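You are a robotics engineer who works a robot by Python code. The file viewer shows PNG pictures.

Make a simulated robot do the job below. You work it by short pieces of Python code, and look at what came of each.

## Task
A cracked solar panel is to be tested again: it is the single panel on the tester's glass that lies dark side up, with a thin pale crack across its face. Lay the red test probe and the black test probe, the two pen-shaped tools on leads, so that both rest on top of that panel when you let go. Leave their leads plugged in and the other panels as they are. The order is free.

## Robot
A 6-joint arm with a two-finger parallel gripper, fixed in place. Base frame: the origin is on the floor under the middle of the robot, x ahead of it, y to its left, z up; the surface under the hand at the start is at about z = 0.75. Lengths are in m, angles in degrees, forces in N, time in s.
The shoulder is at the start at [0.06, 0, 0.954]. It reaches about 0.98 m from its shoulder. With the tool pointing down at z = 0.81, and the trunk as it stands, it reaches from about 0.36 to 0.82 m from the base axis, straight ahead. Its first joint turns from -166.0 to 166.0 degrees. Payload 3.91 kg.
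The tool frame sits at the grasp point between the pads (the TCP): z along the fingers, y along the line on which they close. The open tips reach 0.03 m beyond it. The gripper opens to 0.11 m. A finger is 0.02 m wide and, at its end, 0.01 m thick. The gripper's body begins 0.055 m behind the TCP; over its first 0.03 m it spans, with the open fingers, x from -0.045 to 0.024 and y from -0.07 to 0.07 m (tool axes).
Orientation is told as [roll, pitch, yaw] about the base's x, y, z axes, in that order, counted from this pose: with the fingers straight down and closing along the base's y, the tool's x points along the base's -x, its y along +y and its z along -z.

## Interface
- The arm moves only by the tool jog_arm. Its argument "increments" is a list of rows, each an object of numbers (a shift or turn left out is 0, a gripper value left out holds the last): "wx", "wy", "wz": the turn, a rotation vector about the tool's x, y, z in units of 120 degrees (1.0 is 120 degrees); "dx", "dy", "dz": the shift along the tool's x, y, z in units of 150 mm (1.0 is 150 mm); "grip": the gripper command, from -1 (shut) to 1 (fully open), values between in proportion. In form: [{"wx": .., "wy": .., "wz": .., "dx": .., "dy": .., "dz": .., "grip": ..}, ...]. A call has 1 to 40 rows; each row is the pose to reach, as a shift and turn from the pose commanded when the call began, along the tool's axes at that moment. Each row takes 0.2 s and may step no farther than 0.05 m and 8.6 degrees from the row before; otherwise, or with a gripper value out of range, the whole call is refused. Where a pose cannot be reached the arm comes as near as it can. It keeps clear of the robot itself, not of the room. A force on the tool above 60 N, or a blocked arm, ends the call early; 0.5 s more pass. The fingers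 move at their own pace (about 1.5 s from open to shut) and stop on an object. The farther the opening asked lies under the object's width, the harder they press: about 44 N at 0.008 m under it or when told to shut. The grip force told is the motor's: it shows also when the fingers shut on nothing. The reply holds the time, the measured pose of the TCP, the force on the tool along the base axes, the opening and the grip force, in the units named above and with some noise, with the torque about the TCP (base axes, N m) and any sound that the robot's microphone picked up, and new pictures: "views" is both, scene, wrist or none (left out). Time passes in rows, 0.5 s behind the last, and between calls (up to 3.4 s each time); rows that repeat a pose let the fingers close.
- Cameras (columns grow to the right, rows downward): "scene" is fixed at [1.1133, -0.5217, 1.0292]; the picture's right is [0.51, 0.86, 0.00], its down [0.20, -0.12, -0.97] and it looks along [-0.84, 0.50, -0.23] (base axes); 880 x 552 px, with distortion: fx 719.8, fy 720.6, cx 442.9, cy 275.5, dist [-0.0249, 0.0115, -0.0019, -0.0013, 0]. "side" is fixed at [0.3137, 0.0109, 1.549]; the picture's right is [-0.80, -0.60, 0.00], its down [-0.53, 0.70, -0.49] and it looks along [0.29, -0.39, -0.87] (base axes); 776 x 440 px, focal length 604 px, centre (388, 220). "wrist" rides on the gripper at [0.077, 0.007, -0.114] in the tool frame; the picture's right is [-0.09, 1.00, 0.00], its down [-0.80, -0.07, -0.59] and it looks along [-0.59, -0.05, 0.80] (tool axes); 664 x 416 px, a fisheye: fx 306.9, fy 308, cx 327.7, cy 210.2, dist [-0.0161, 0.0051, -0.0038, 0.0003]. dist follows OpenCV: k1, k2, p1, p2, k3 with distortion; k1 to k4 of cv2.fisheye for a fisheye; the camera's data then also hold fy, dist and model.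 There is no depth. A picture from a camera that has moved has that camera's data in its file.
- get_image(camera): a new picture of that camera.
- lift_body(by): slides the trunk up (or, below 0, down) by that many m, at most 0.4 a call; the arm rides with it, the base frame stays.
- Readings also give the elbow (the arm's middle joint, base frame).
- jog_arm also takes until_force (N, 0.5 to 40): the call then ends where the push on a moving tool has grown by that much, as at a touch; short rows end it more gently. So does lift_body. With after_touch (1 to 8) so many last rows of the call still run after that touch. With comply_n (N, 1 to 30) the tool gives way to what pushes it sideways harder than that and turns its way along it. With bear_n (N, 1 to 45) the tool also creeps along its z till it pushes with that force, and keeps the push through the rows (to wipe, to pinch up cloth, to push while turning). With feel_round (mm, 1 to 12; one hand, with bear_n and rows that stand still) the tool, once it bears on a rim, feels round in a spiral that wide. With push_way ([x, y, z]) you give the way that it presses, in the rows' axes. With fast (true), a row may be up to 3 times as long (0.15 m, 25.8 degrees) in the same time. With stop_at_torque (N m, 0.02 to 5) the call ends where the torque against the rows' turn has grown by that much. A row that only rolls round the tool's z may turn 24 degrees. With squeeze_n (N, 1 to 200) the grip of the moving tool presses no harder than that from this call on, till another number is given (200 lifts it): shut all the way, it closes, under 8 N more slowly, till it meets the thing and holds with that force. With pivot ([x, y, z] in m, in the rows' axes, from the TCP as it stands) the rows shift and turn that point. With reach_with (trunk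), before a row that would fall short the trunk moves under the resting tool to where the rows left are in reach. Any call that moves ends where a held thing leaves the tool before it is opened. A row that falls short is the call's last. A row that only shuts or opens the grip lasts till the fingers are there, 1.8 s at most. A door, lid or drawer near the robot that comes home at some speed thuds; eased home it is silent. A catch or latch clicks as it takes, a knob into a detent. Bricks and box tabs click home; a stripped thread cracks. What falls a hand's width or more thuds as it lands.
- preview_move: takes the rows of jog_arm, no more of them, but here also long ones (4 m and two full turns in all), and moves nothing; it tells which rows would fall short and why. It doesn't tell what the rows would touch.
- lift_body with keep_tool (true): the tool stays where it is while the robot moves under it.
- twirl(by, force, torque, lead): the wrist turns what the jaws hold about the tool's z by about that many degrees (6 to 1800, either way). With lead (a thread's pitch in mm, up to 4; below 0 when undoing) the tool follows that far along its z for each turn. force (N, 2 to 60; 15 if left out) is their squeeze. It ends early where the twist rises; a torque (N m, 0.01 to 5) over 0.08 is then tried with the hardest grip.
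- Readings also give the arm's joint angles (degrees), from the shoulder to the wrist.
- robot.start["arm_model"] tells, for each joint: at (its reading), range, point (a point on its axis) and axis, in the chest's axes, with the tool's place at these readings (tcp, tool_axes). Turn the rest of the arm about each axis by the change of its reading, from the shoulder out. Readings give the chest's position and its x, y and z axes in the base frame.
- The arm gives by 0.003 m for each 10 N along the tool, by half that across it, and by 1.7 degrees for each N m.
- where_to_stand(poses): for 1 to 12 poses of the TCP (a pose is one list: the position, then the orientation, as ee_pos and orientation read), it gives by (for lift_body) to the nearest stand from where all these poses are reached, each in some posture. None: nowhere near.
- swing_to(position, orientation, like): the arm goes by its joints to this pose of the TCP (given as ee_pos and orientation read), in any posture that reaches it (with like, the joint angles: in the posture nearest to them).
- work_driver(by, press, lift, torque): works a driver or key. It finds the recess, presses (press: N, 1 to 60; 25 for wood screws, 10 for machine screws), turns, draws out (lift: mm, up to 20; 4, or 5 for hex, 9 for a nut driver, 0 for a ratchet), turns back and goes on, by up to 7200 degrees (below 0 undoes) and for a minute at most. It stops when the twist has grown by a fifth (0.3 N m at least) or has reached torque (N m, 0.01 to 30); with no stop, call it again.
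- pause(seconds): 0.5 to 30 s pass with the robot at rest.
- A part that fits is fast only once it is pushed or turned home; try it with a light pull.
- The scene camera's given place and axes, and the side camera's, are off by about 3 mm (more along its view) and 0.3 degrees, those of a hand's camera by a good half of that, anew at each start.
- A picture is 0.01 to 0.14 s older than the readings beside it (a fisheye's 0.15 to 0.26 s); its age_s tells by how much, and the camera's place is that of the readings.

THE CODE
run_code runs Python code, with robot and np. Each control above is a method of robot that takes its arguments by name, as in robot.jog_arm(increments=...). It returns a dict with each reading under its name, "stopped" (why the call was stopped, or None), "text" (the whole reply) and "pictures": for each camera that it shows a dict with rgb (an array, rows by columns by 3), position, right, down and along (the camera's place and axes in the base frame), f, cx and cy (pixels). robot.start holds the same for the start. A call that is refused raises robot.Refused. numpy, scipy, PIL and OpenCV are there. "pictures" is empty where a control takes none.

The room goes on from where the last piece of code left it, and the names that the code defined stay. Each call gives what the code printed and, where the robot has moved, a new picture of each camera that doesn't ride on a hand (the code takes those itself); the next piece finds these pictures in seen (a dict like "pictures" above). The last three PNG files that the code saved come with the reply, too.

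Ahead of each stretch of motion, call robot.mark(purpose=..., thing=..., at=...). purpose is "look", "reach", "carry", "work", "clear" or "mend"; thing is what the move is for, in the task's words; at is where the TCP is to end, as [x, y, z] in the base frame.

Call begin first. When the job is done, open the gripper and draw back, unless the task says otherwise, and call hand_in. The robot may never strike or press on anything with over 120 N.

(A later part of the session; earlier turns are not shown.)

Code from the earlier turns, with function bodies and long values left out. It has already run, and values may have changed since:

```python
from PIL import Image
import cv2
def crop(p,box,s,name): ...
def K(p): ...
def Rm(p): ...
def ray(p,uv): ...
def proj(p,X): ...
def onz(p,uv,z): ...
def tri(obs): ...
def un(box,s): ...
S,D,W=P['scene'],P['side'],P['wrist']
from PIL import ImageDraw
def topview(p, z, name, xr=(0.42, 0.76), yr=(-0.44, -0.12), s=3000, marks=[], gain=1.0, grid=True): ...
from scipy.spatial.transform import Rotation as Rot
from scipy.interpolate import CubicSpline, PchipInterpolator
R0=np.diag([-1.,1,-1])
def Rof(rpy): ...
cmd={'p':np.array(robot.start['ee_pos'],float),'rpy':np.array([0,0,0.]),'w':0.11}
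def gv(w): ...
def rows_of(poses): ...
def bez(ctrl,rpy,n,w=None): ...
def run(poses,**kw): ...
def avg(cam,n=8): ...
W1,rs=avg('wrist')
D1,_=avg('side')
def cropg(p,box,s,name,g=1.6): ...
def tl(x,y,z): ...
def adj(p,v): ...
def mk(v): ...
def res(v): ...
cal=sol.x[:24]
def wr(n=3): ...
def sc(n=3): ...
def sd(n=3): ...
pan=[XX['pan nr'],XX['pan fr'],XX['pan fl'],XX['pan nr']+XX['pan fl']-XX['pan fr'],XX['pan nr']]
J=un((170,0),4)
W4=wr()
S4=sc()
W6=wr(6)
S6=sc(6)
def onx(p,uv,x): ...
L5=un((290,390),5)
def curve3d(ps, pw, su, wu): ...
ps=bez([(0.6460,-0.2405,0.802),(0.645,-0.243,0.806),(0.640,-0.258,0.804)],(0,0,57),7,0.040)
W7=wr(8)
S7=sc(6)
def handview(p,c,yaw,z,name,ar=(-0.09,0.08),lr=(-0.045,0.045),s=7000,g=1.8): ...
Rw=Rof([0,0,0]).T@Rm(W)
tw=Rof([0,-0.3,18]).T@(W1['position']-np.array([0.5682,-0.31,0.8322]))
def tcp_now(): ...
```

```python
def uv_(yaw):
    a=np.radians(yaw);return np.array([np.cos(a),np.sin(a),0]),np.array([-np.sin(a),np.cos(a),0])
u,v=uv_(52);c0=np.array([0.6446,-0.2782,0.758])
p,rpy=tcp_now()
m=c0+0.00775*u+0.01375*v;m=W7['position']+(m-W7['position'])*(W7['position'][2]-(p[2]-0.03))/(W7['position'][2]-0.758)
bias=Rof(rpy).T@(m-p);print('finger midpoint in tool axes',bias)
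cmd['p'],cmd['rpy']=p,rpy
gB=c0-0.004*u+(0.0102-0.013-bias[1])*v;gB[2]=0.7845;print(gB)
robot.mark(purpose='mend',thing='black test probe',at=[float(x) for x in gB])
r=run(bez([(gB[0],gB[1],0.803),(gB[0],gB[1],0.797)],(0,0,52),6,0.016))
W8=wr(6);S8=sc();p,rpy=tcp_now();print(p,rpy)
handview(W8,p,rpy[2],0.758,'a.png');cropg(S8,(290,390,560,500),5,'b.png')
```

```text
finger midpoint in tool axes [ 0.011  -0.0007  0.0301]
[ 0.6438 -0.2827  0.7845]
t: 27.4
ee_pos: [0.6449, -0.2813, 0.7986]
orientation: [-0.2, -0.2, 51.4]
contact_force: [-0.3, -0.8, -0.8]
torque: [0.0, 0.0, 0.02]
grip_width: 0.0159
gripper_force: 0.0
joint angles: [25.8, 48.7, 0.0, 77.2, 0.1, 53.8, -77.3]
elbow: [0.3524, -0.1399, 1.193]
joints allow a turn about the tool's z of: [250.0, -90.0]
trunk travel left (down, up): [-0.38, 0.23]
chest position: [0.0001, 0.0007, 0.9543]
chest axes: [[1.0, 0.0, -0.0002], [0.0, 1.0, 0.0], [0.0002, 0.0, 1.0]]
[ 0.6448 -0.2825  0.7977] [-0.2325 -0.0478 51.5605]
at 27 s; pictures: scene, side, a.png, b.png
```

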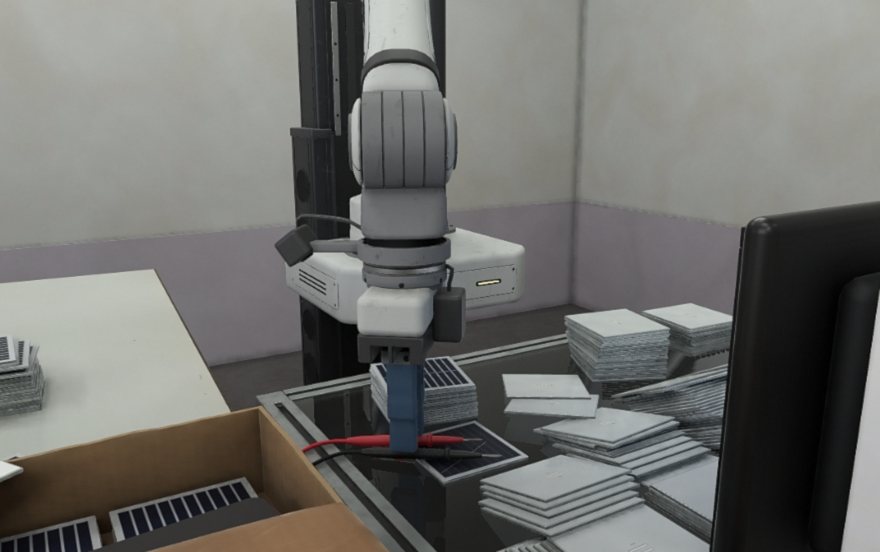

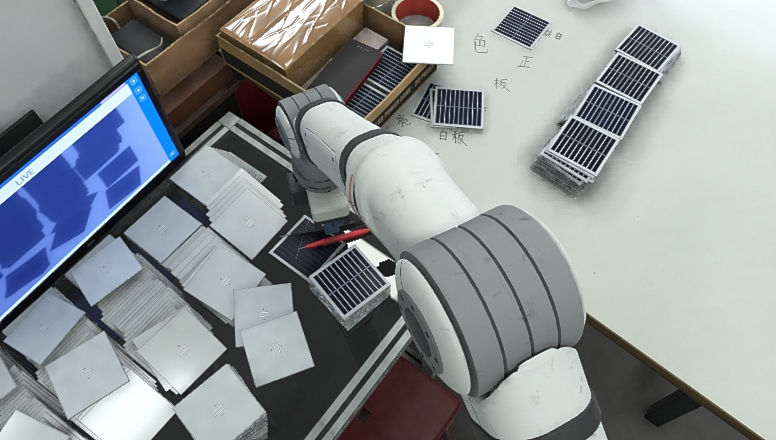

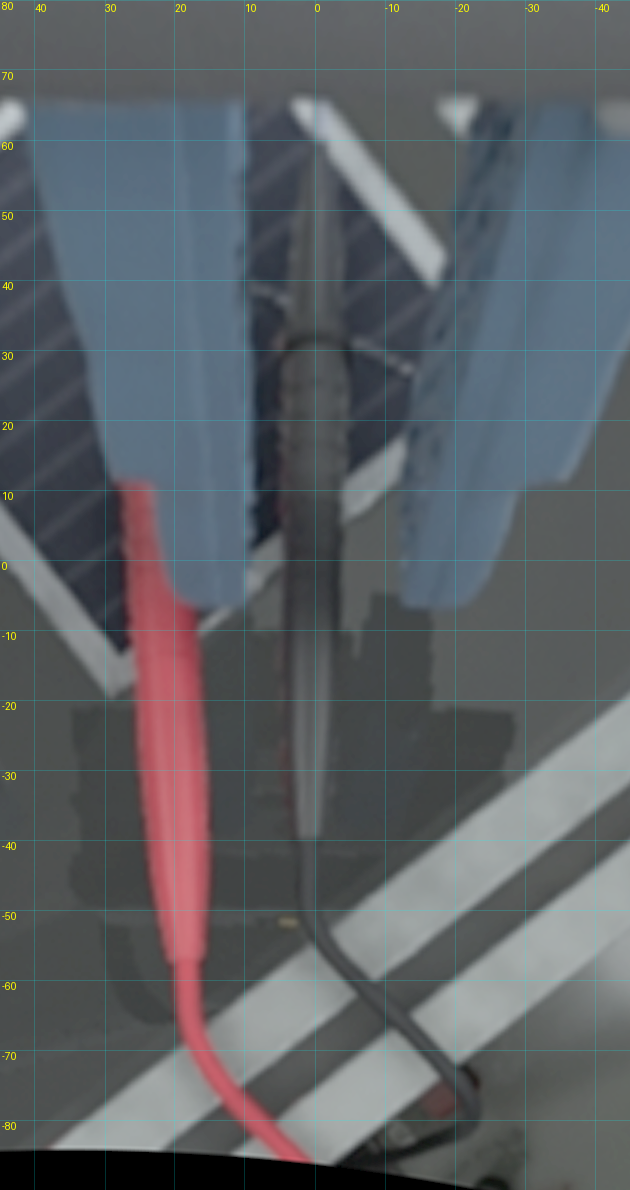

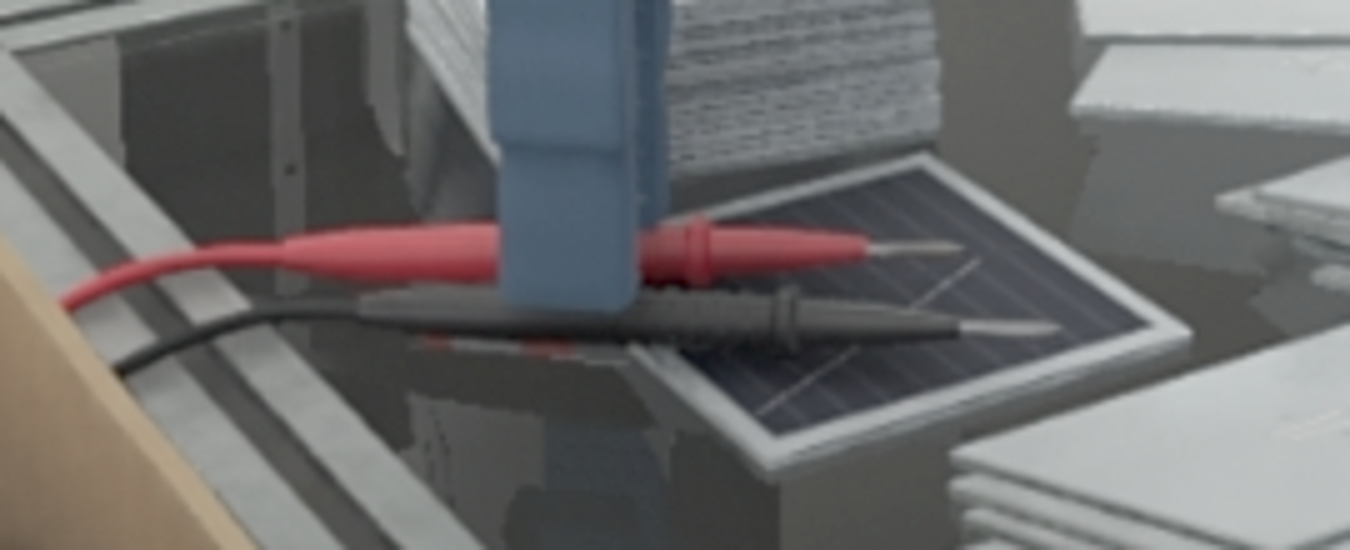

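```python
W8=wr(6);p,rpy=tcp_now();print(p,rpy)
handview(W8,p,rpy[2],0.758,'a.png');cropg(W8,(170,0,490,250),4,'b.png',1.8)
```

```text
[ 0.6448 -0.2825  0.7977] [-0.2325 -0.0478 51.5605]
at 27 s; pictures: a.png, b.png
```

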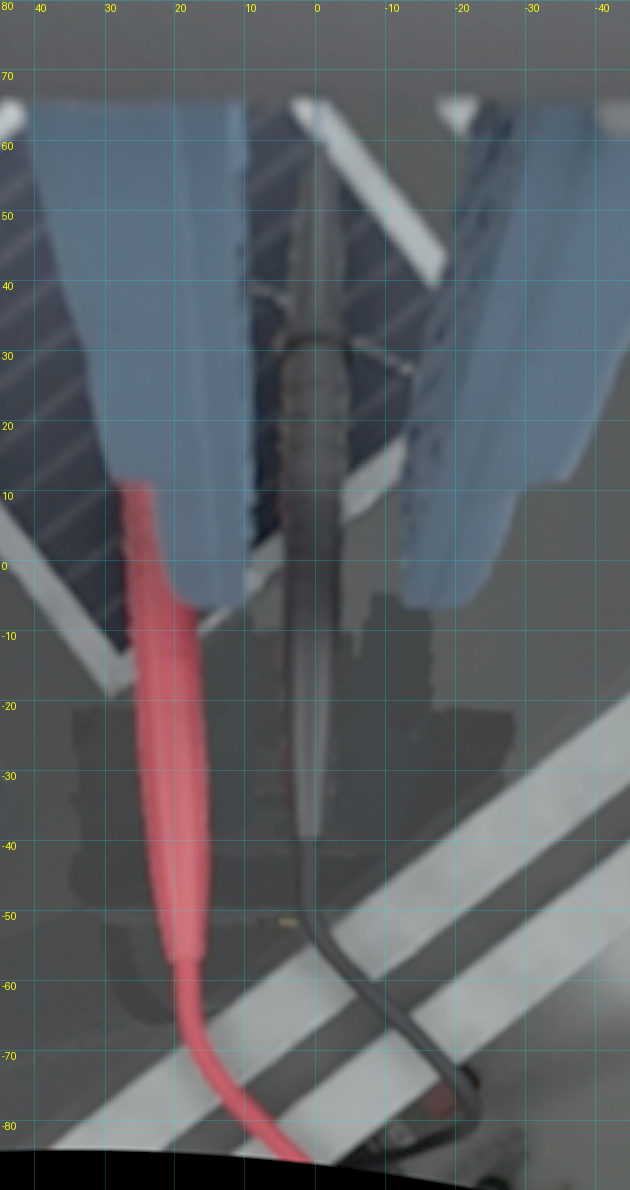

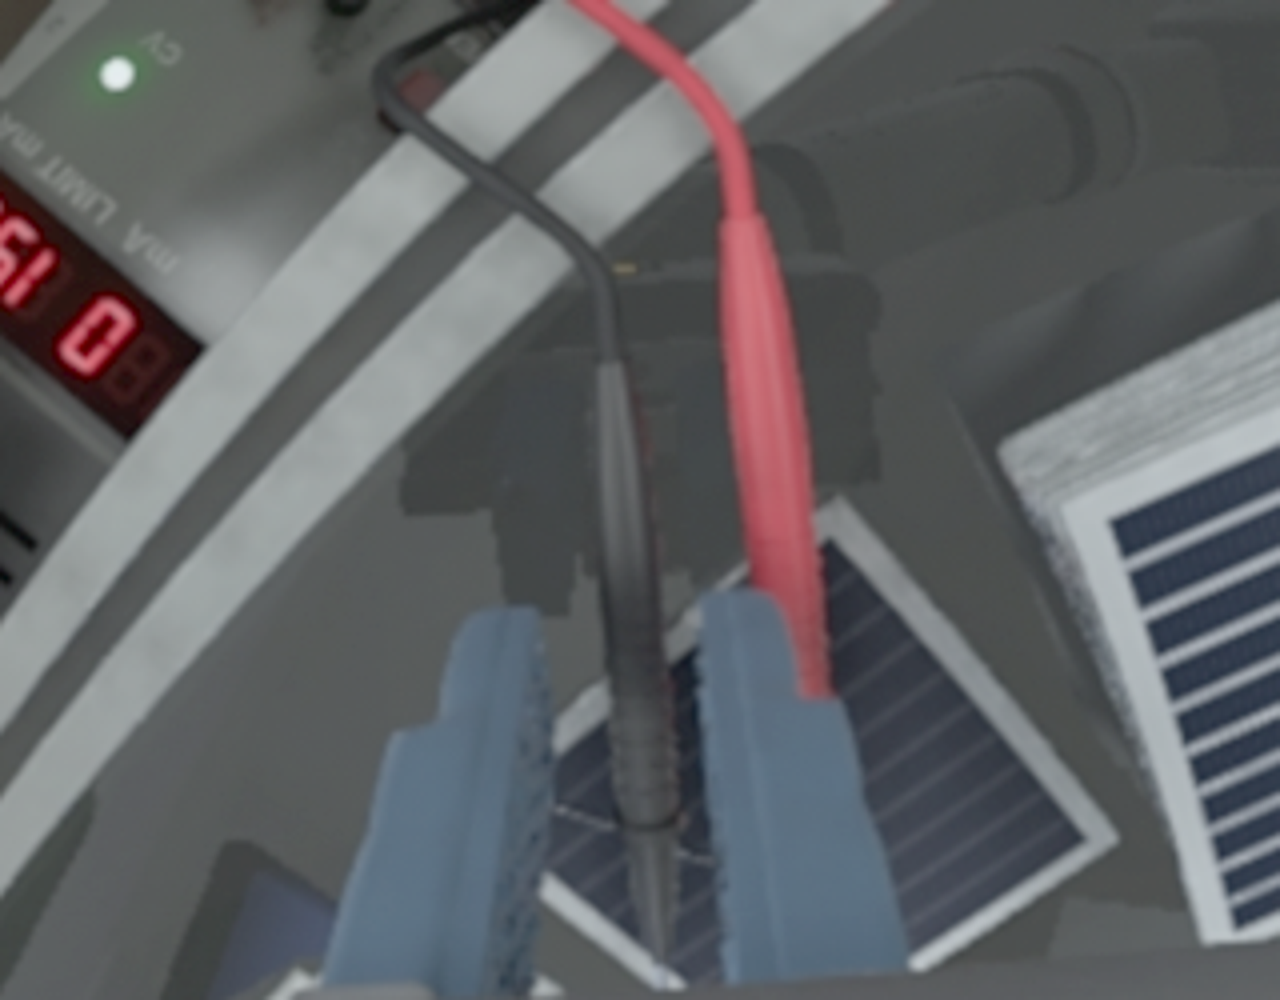

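```python
cmd['p'],cmd['rpy']=p,rpy
u,v=uv_(rpy[2]);g=p-0.0017*v;g[2]=0.7846
robot.mark(purpose='mend',thing='black test probe',at=[float(x) for x in g])
r=run(bez([(g[0],g[1],0.796),g],rpy,5),until_force=2.5)
if tcp_now()[0][2]<0.7862:
    r=run([(cmd['p'],cmd['rpy'],0.0)],squeeze_n=7)
W9=wr(4);S9=sc();p,rpy=tcp_now();print(p,rpy)
handview(W9,p,rpy[2],0.758,'a.png');cropg(S9,(290,390,560,500),5,'b.png')
```

```text
t: 28.8
ee_pos: [0.6442, -0.2824, 0.7836]
orientation: [-0.3, -0.3, 51.6]
contact_force: [-1.0, 0.7, -0.7]
torque: [0.01, 0.03, -0.01]
grip_width: 0.0159
gripper_force: 0.3
joint angles: [25.8, 50.0, 0.0, 77.0, 0.2, 52.7, -77.5]
elbow: [0.3569, -0.1454, 1.1814]
joints allow a turn about the tool's z of: [250.0, -90.0]
trunk travel left (down, up): [-0.38, 0.23]
chest position: [0.0002, 0.0006, 0.9543]
chest axes: [[1.0, 0.0, -0.0003], [0.0, 1.0, 0.0001], [0.0003, -0.0001, 1.0]]
t: 29.7
ee_pos: [0.6437, -0.2819, 0.784]
orientation: [-0.3, -0.3, 51.6]
contact_force: [-1.2, 0.3, 0.0]
mean force: [0.02, 0.1, 0.28]
torque: [0.01, 0.0, -0.01]
grip_width: 0.008
gripper_force: 17.6
joint angles: [25.8, 49.9, 0.0, 77.2, 0.2, 52.7, -77.5]
elbow: [0.3579, -0.1439, 1.1831]
joints allow a turn about the tool's z of: [250.0, -90.0]
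trunk travel left (down, up): [-0.38, 0.23]
chest position: [0.0001, 0.0007, 0.9543]
chest axes: [[1.0, 0.0, -0.0002], [0.0, 1.0, 0.0], [0.0002, 0.0, 1.0]]
[ 0.6447 -0.2825  0.7849] [-0.1422 -0.1151 51.7025]
at 30 s; pictures: scene, side, a.png, b.png
```

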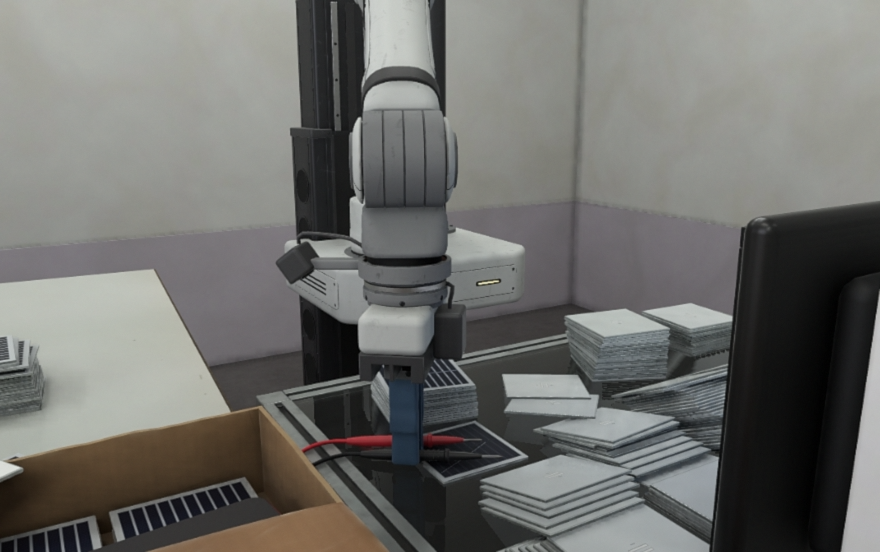

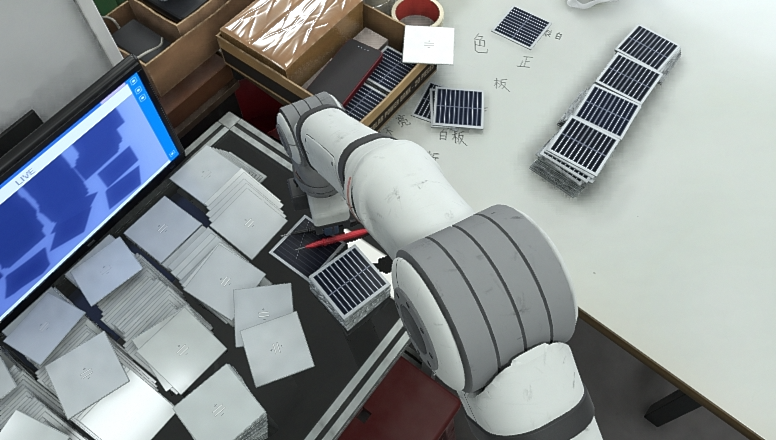

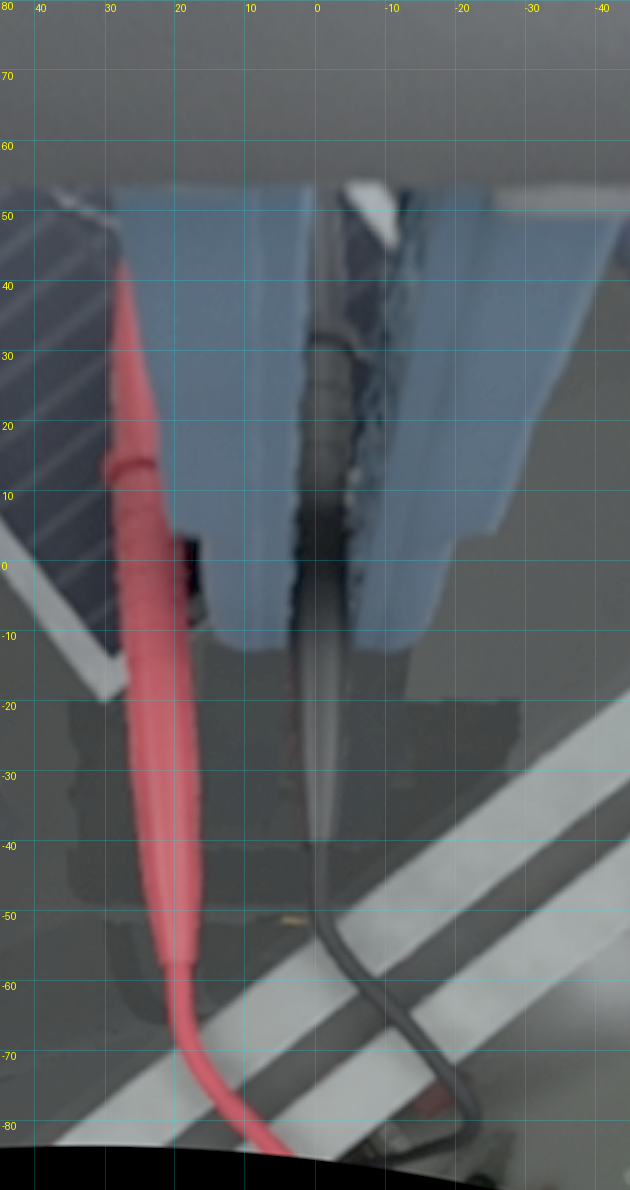

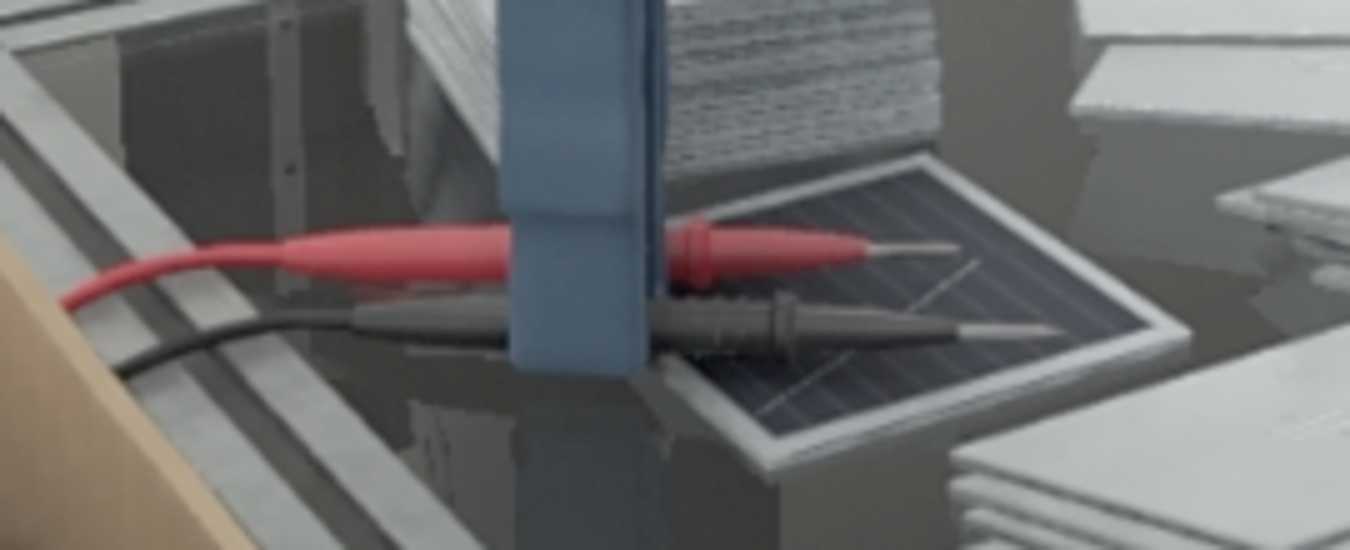

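```python
cmd['p'],cmd['rpy']=p,rpy
def spl(keys,n):
    # keys: (row, x,y,z, roll,pitch,yaw)
    ks=np.array([[0,*cmd['p'],*cmd['rpy']]]+keys,float);cs=CubicSpline(ks[:,0],ks[:,1:],bc_type='clamped')
    return [(cs(k)[:3],cs(k)[3:],None) for k in range(1,n+1)]
ps=spl([[4,0.656,-0.276,0.7882,0,1.5,65],[8,0.671,-0.268,0.7885,0,2,79],[12,0.6635,-0.264,0.7862,0,2,80]],12)
print([round((q[0]+0.074*uv_(q[1][2])[0])[0],3) for q in ps])
robot.mark(purpose='mend',thing='black test probe',at=[0.6635,-0.264,0.7855])
r=run(ps,until_force=3)
W10=wr(4);S10=sc();p,rpy=tcp_now();print(p,rpy)
handview(W10,p,rpy[2],0.756,'a.png');cropg(S10,(290,390,560,500),5,'b.png')
```

```text
[np.float64(0.69), np.float64(0.689), np.float64(0.688), np.float64(0.687), np.float64(0.687), np.float64(0.687), np.float64(0.686), np.float64(0.685), np.float64(0.683), np.float64(0.68), np.float64(0.677), np.float64(0.676)]
t: 32.6
ee_pos: [0.6635, -0.2643, 0.7856]
orientation: [0.1, 1.9, 79.8]
contact_force: [-0.3, -0.3, 0.3]
torque: [0.0, 0.01, 0.0]
grip_width: 0.008
gripper_force: 17.4
joint angles: [23.1, 51.0, 0.0, 74.7, -2.4, 53.9, -101.5]
elbow: [0.367, -0.1276, 1.1786]
joints allow a turn about the tool's z of: [270.0, -70.0]
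trunk travel left (down, up): [-0.38, 0.23]
chest position: [0.0001, 0.0007, 0.9543]
chest axes: [[1.0, 0.0, -0.0002], [0.0, 1.0, 0.0], [0.0002, 0.0, 1.0]]
[ 0.6638 -0.2649  0.7872] [ 0.0953  1.9842 79.9756]
at 33 s; pictures: scene, side, a.png, b.png
```

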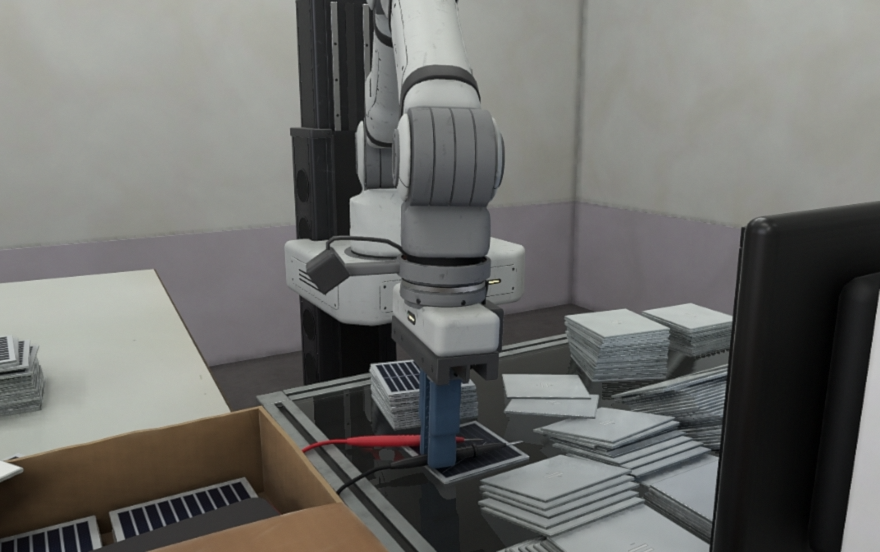

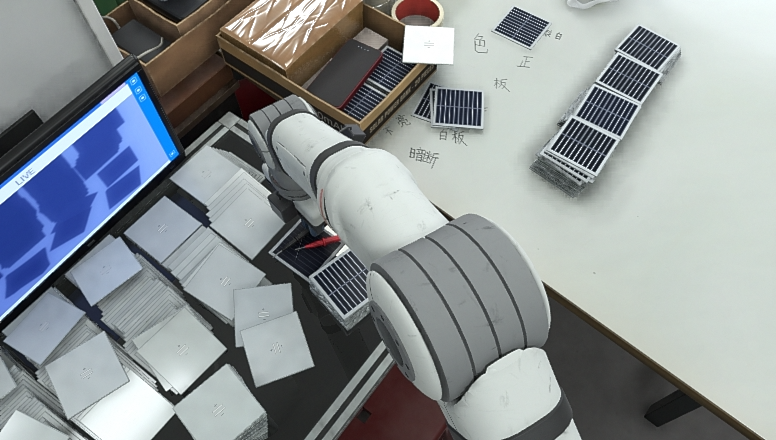

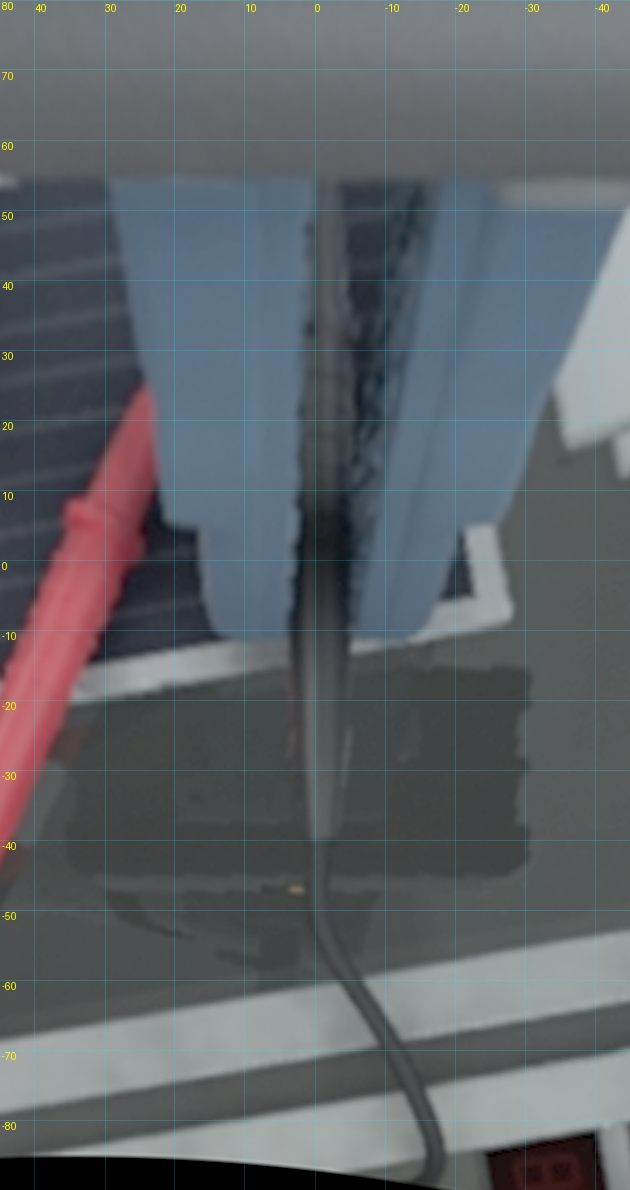

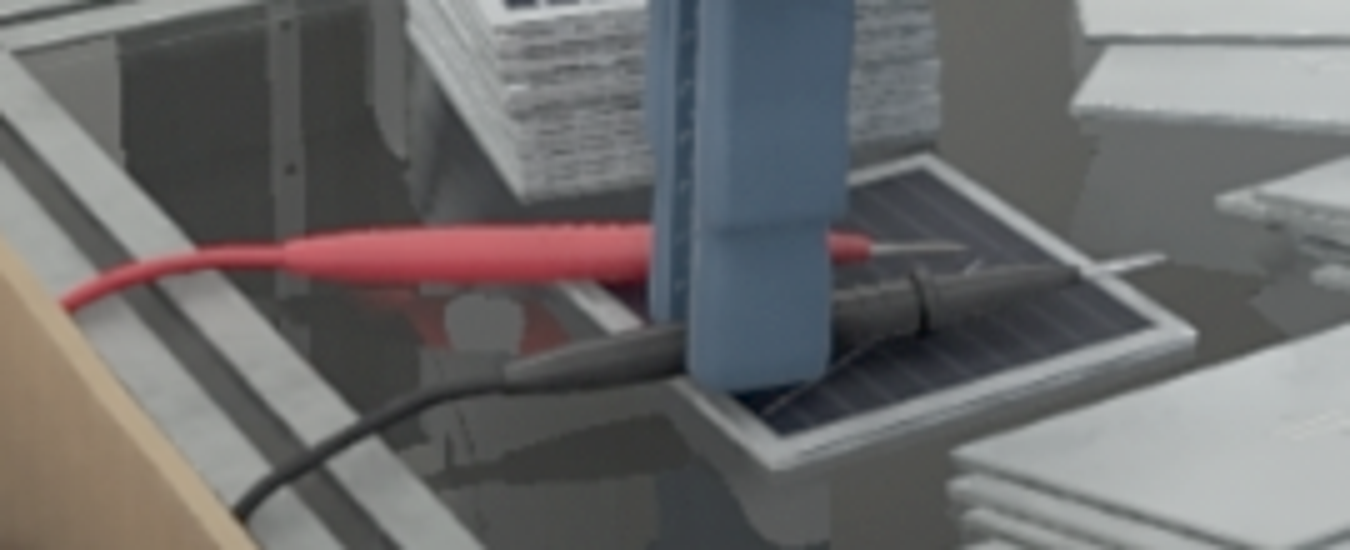

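```python
cmd['p'],cmd['rpy']=p,rpy
robot.mark(purpose='mend',thing='black test probe',at=[0.6635,-0.265,0.7856])
r=run([(p+[0,0,-0.0008],rpy,None),(p+[0,0,-0.0015],rpy,None)],until_force=2)
robot.mark(purpose='clear',thing='black test probe',at=[0.6635,-0.265,0.7856])
r=run([(cmd['p'],cmd['rpy'],0.013),(cmd['p'],cmd['rpy'],0.017)])
```

```text
t: 33.7
ee_pos: [0.6638, -0.2643, 0.7851]
orientation: [0.1, 1.9, 79.8]
contact_force: [-0.6, -0.5, 1.4]
torque: [0.0, 0.03, 0.02]
grip_width: 0.008
gripper_force: 16.9
joint angles: [23.1, 51.2, 0.0, 74.5, -2.3, 54.0, -101.5]
elbow: [0.3661, -0.1317, 1.1771]
joints allow a turn about the tool's z of: [270.0, -70.0]
trunk travel left (down, up): [-0.379, 0.231]
chest position: [0.0, 0.0007, 0.9543]
chest axes: [[1.0, 0.0, -0.0001], [0.0, 1.0, 0.0], [0.0001, 0.0, 1.0]]
stopped in row 2: the force on the tool changed by as much as was asked; the commanded pose now lies on the row's line, as far along as the tool got
t: 34.4
ee_pos: [0.665, -0.2634, 0.7857]
orientation: [0.2, 1.9, 79.8]
contact_force: [0.6, -0.3, 1.1]
mean force: [-0.13, -0.2, 0.27]
torque: [0.01, 0.0, -0.03]
grip_width: 0.0171
gripper_force: 0.0
joint angles: [23.0, 51.2, 0.0, 74.4, -2.3, 54.1, -101.5]
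elbow: [0.3709, -0.1267, 1.1742]
joints allow a turn about the tool's z of: [270.0, -70.0]
trunk travel left (down, up): [-0.379, 0.231]
chest position: [0.0001, 0.0007, 0.9543]
chest axes: [[1.0, 0.0, -0.0002], [0.0, 1.0, 0.0], [0.0002, 0.0, 1.0]]
at 34 s; pictures: scene, side
```

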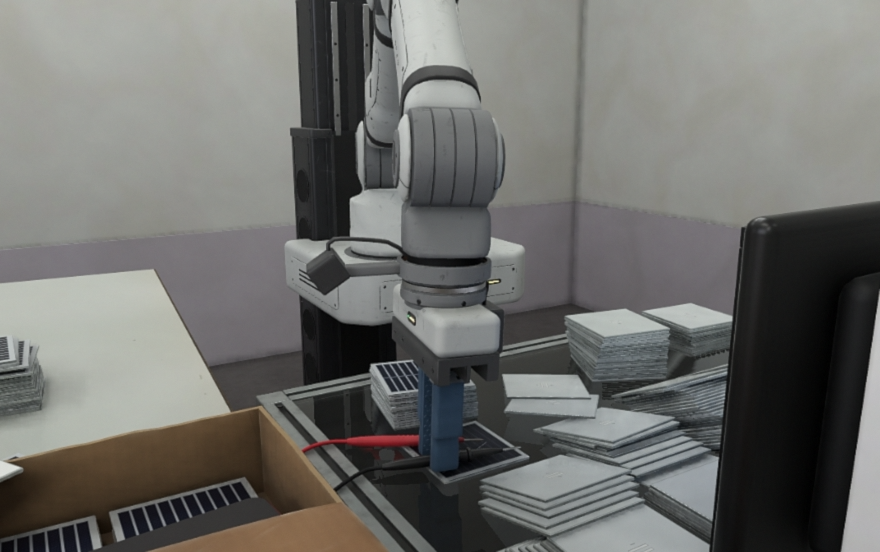

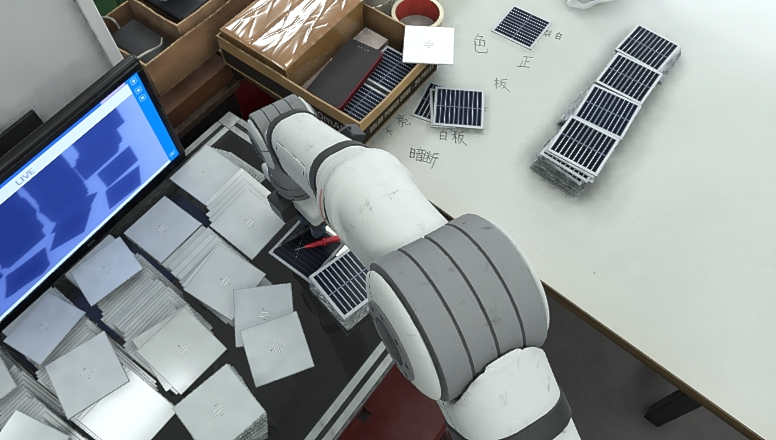

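```python
W11=wr(4);S11=sc();p,rpy=tcp_now();print(p,rpy)
handview(W11,p,rpy[2],0.758,'a.png',lr=(-0.045,0.08));cropg(S11,(290,390,560,500),5,'b.png')
```

```text
[ 0.6636 -0.2647  0.7851] [ 0.2204  1.921  79.9729]
at 34 s; pictures: a.png, b.png
```

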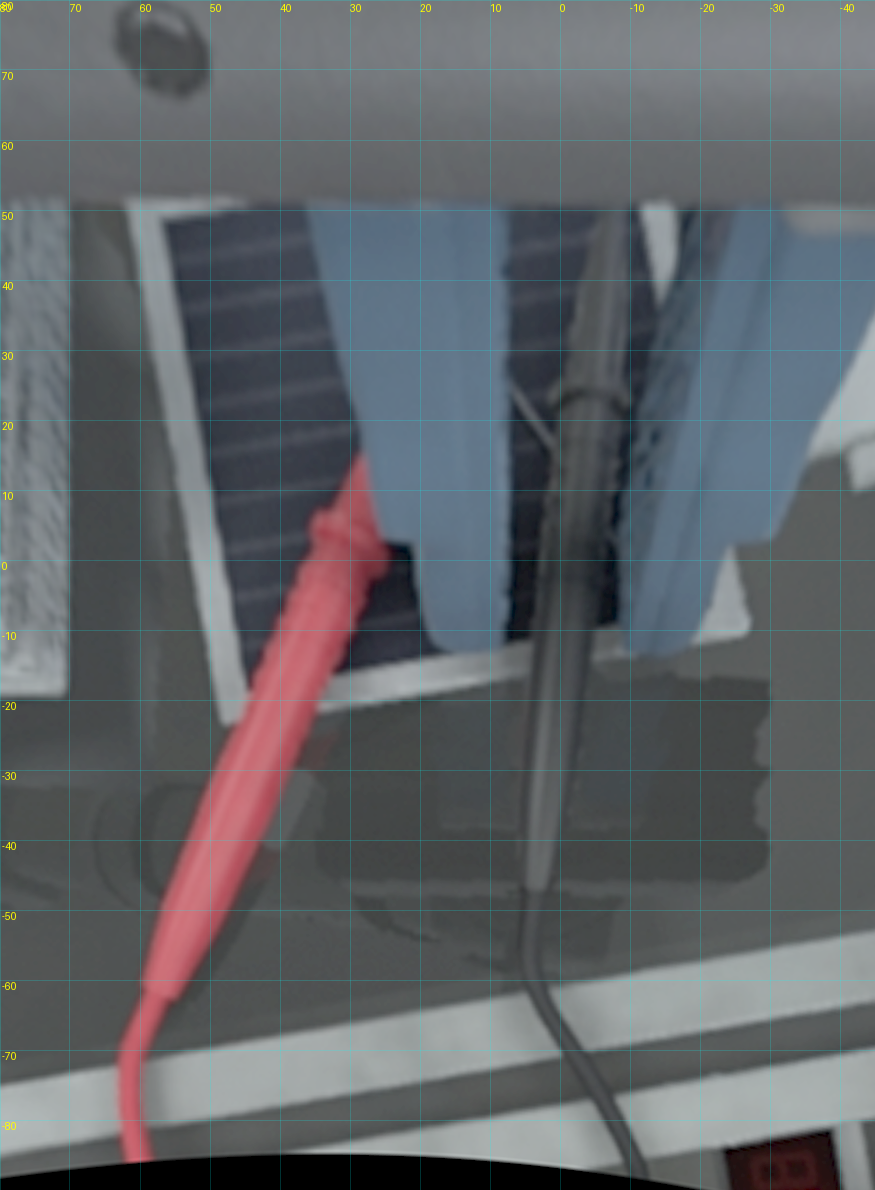

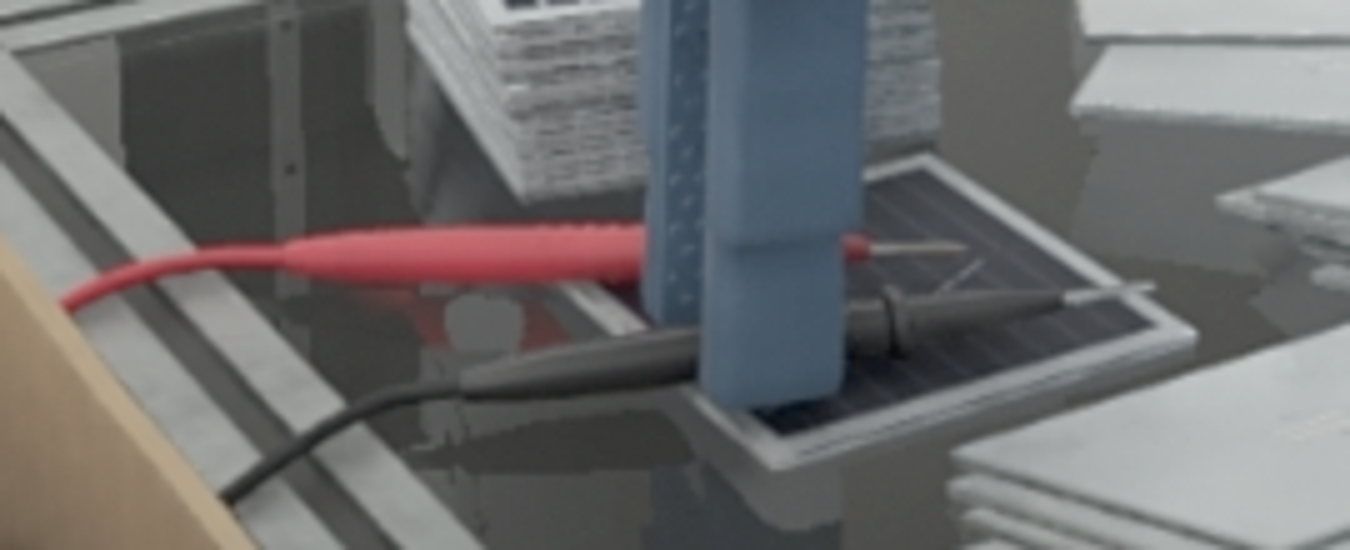

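```python
cmd['p'],cmd['rpy']=p,rpy
g=np.array([0.6266,-0.2696,0.7852])
robot.mark(purpose='mend',thing='red test probe',at=[float(x) for x in g])
ps=spl([[2,p[0],p[1],0.7965,0,1.5,79],[4,0.657,-0.2655,0.805,0,0.8,72],[6,0.636,-0.2685,0.806,0,0.2,60.5],[8,0.6268,-0.2696,0.800,0,0,56],[10,g[0],g[1],0.790,0,0,56],[12,*g,0,0,56]],12)
r=run(ps,until_force=2.5)
if tcp_now()[0][2]<0.787:
    r=run([(cmd['p'],cmd['rpy'],0.0)],squeeze_n=7)
W12=wr(4);S12=sc();p,rpy=tcp_now();print(p,rpy)
handview(W12,p,rpy[2],0.758,'a.png',lr=(-0.08,0.045));cropg(S12,(290,390,560,500),5,'b.png')
```

```text
t: 37.8
ee_pos: [0.6279, -0.2685, 0.7856]
orientation: [0.0, 0.2, 56.1]
contact_force: [-0.8, 0.6, 0.2]
torque: [0.0, -0.01, 0.01]
grip_width: 0.0171
gripper_force: 0.1
joint angles: [25.3, 47.1, 0.0, 82.7, -0.2, 50.1, -81.3]
elbow: [0.3484, -0.1367, 1.1993]
joints allow a turn about the tool's z of: [250.0, -90.0]
trunk travel left (down, up): [-0.379, 0.231]
chest position: [0.0001, 0.0007, 0.9543]
chest axes: [[1.0, 0.0, -0.0002], [0.0, 1.0, 0.0], [0.0002, 0.0, 1.0]]
t: 38.7
ee_pos: [0.6276, -0.2689, 0.7851]
orientation: [0.0, 0.2, 56.1]
contact_force: [0.4, 0.4, -0.2]
mean force: [0.06, -0.08, -0.08]
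torque: [-0.01, 0.04, -0.01]
grip_width: 0.0082
gripper_force: 8.7
joint angles: [25.3, 47.2, 0.0, 82.6, -0.2, 50.1, -81.2]
elbow: [0.3485, -0.1369, 1.1977]
joints allow a turn about the tool's z of: [250.0, -90.0]
trunk travel left (down, up): [-0.379, 0.231]
chest position: [0.0001, 0.0007, 0.9543]
chest axes: [[1.0, 0.0, -0.0002], [0.0, 1.0, 0.0], [0.0002, 0.0, 1.0]]
[ 0.6272 -0.2716  0.7848] [-0.0195  0.2143 56.2212]
at 39 s; pictures: scene, side, a.png, b.png
```

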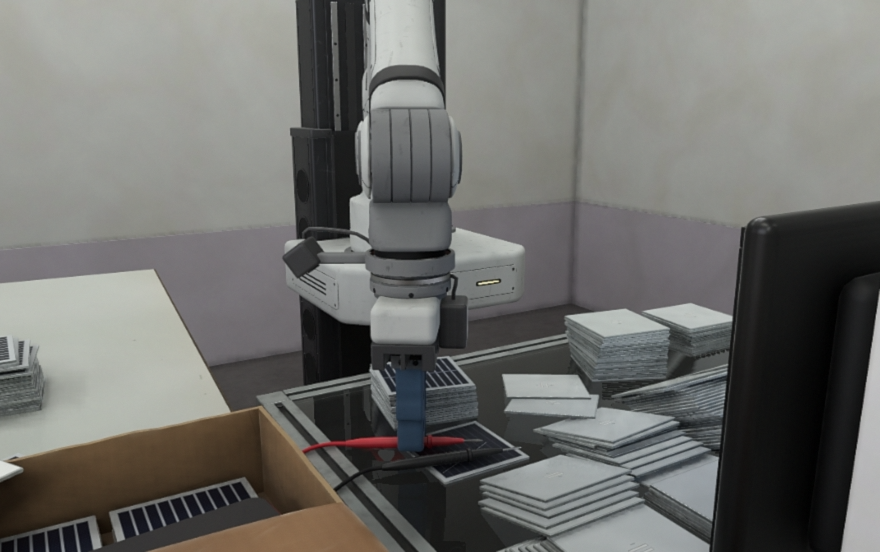

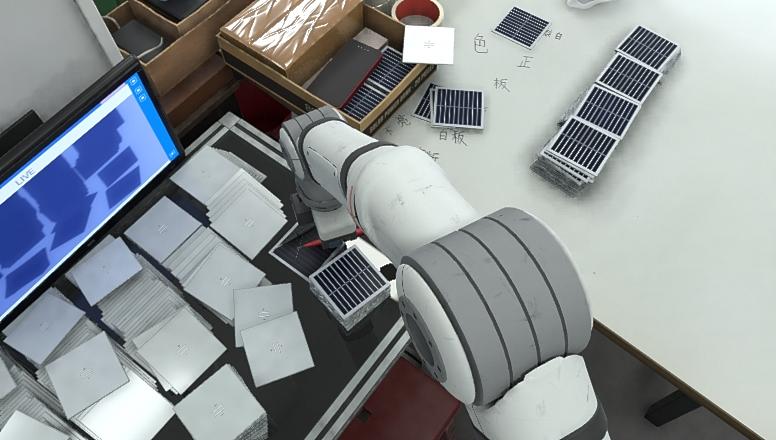

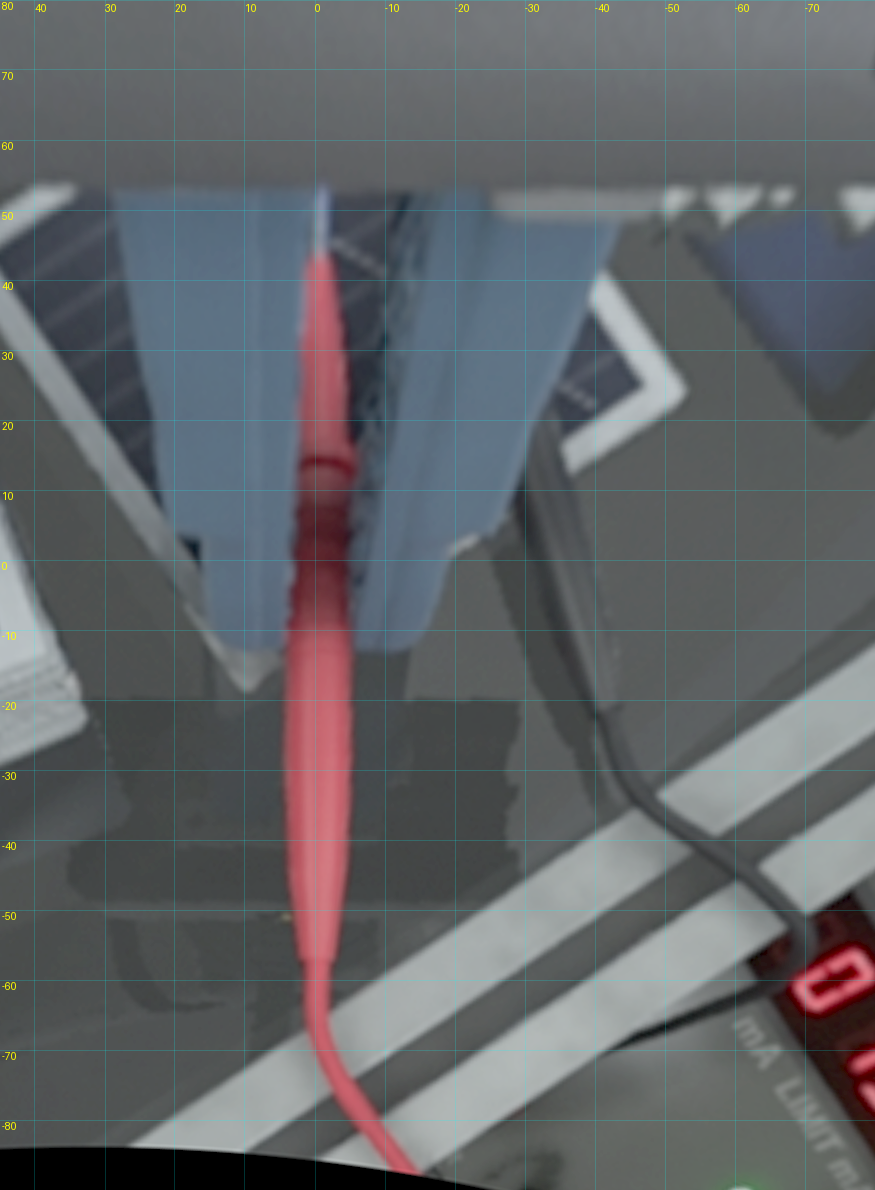

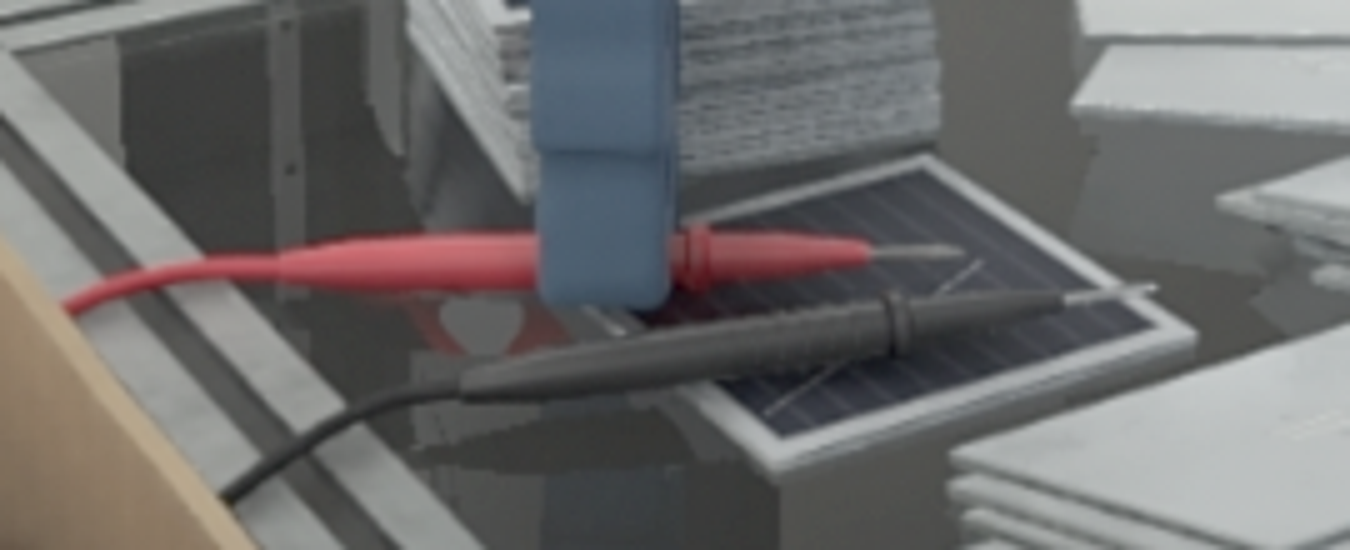

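```python
robot.mark(purpose='mend',thing='red test probe',at=[0.6375,-0.2515,0.785])
ps=spl([[4,0.632,-0.260,0.788,0,1.4,68],[8,0.6378,-0.2525,0.7878,0,2,83],[12,0.6375,-0.2515,0.785,0,2,86]],12)
r=run(ps,until_force=2)
W13=wr(4);S13=sc();p,rpy=tcp_now();print(p,rpy)
handview(W13,p,rpy[2],0.758,'a.png',lr=(-0.08,0.045));cropg(S13,(290,390,560,500),5,'b.png')
```

```text
t: 41.5
ee_pos: [0.6382, -0.2511, 0.7847]
orientation: [0.0, 2.0, 85.8]
contact_force: [-0.1, -0.1, 0.1]
torque: [0.05, 0.01, 0.02]
grip_width: 0.0082
gripper_force: 8.5
joint angles: [22.9, 47.2, 0.0, 82.7, -2.3, 49.5, -107.3]
elbow: [0.3519, -0.1257, 1.2026]
joints allow a turn about the tool's z of: [280.0, -60.0]
trunk travel left (down, up): [-0.379, 0.231]
chest position: [0.0, 0.0007, 0.9543]
chest axes: [[1.0, 0.0, -0.0001], [0.0, 1.0, 0.0], [0.0001, 0.0, 1.0]]
[ 0.6386 -0.2518  0.7854] [-0.0879  1.9437 85.9804]
at 42 s; pictures: scene, side, a.png, b.png
```

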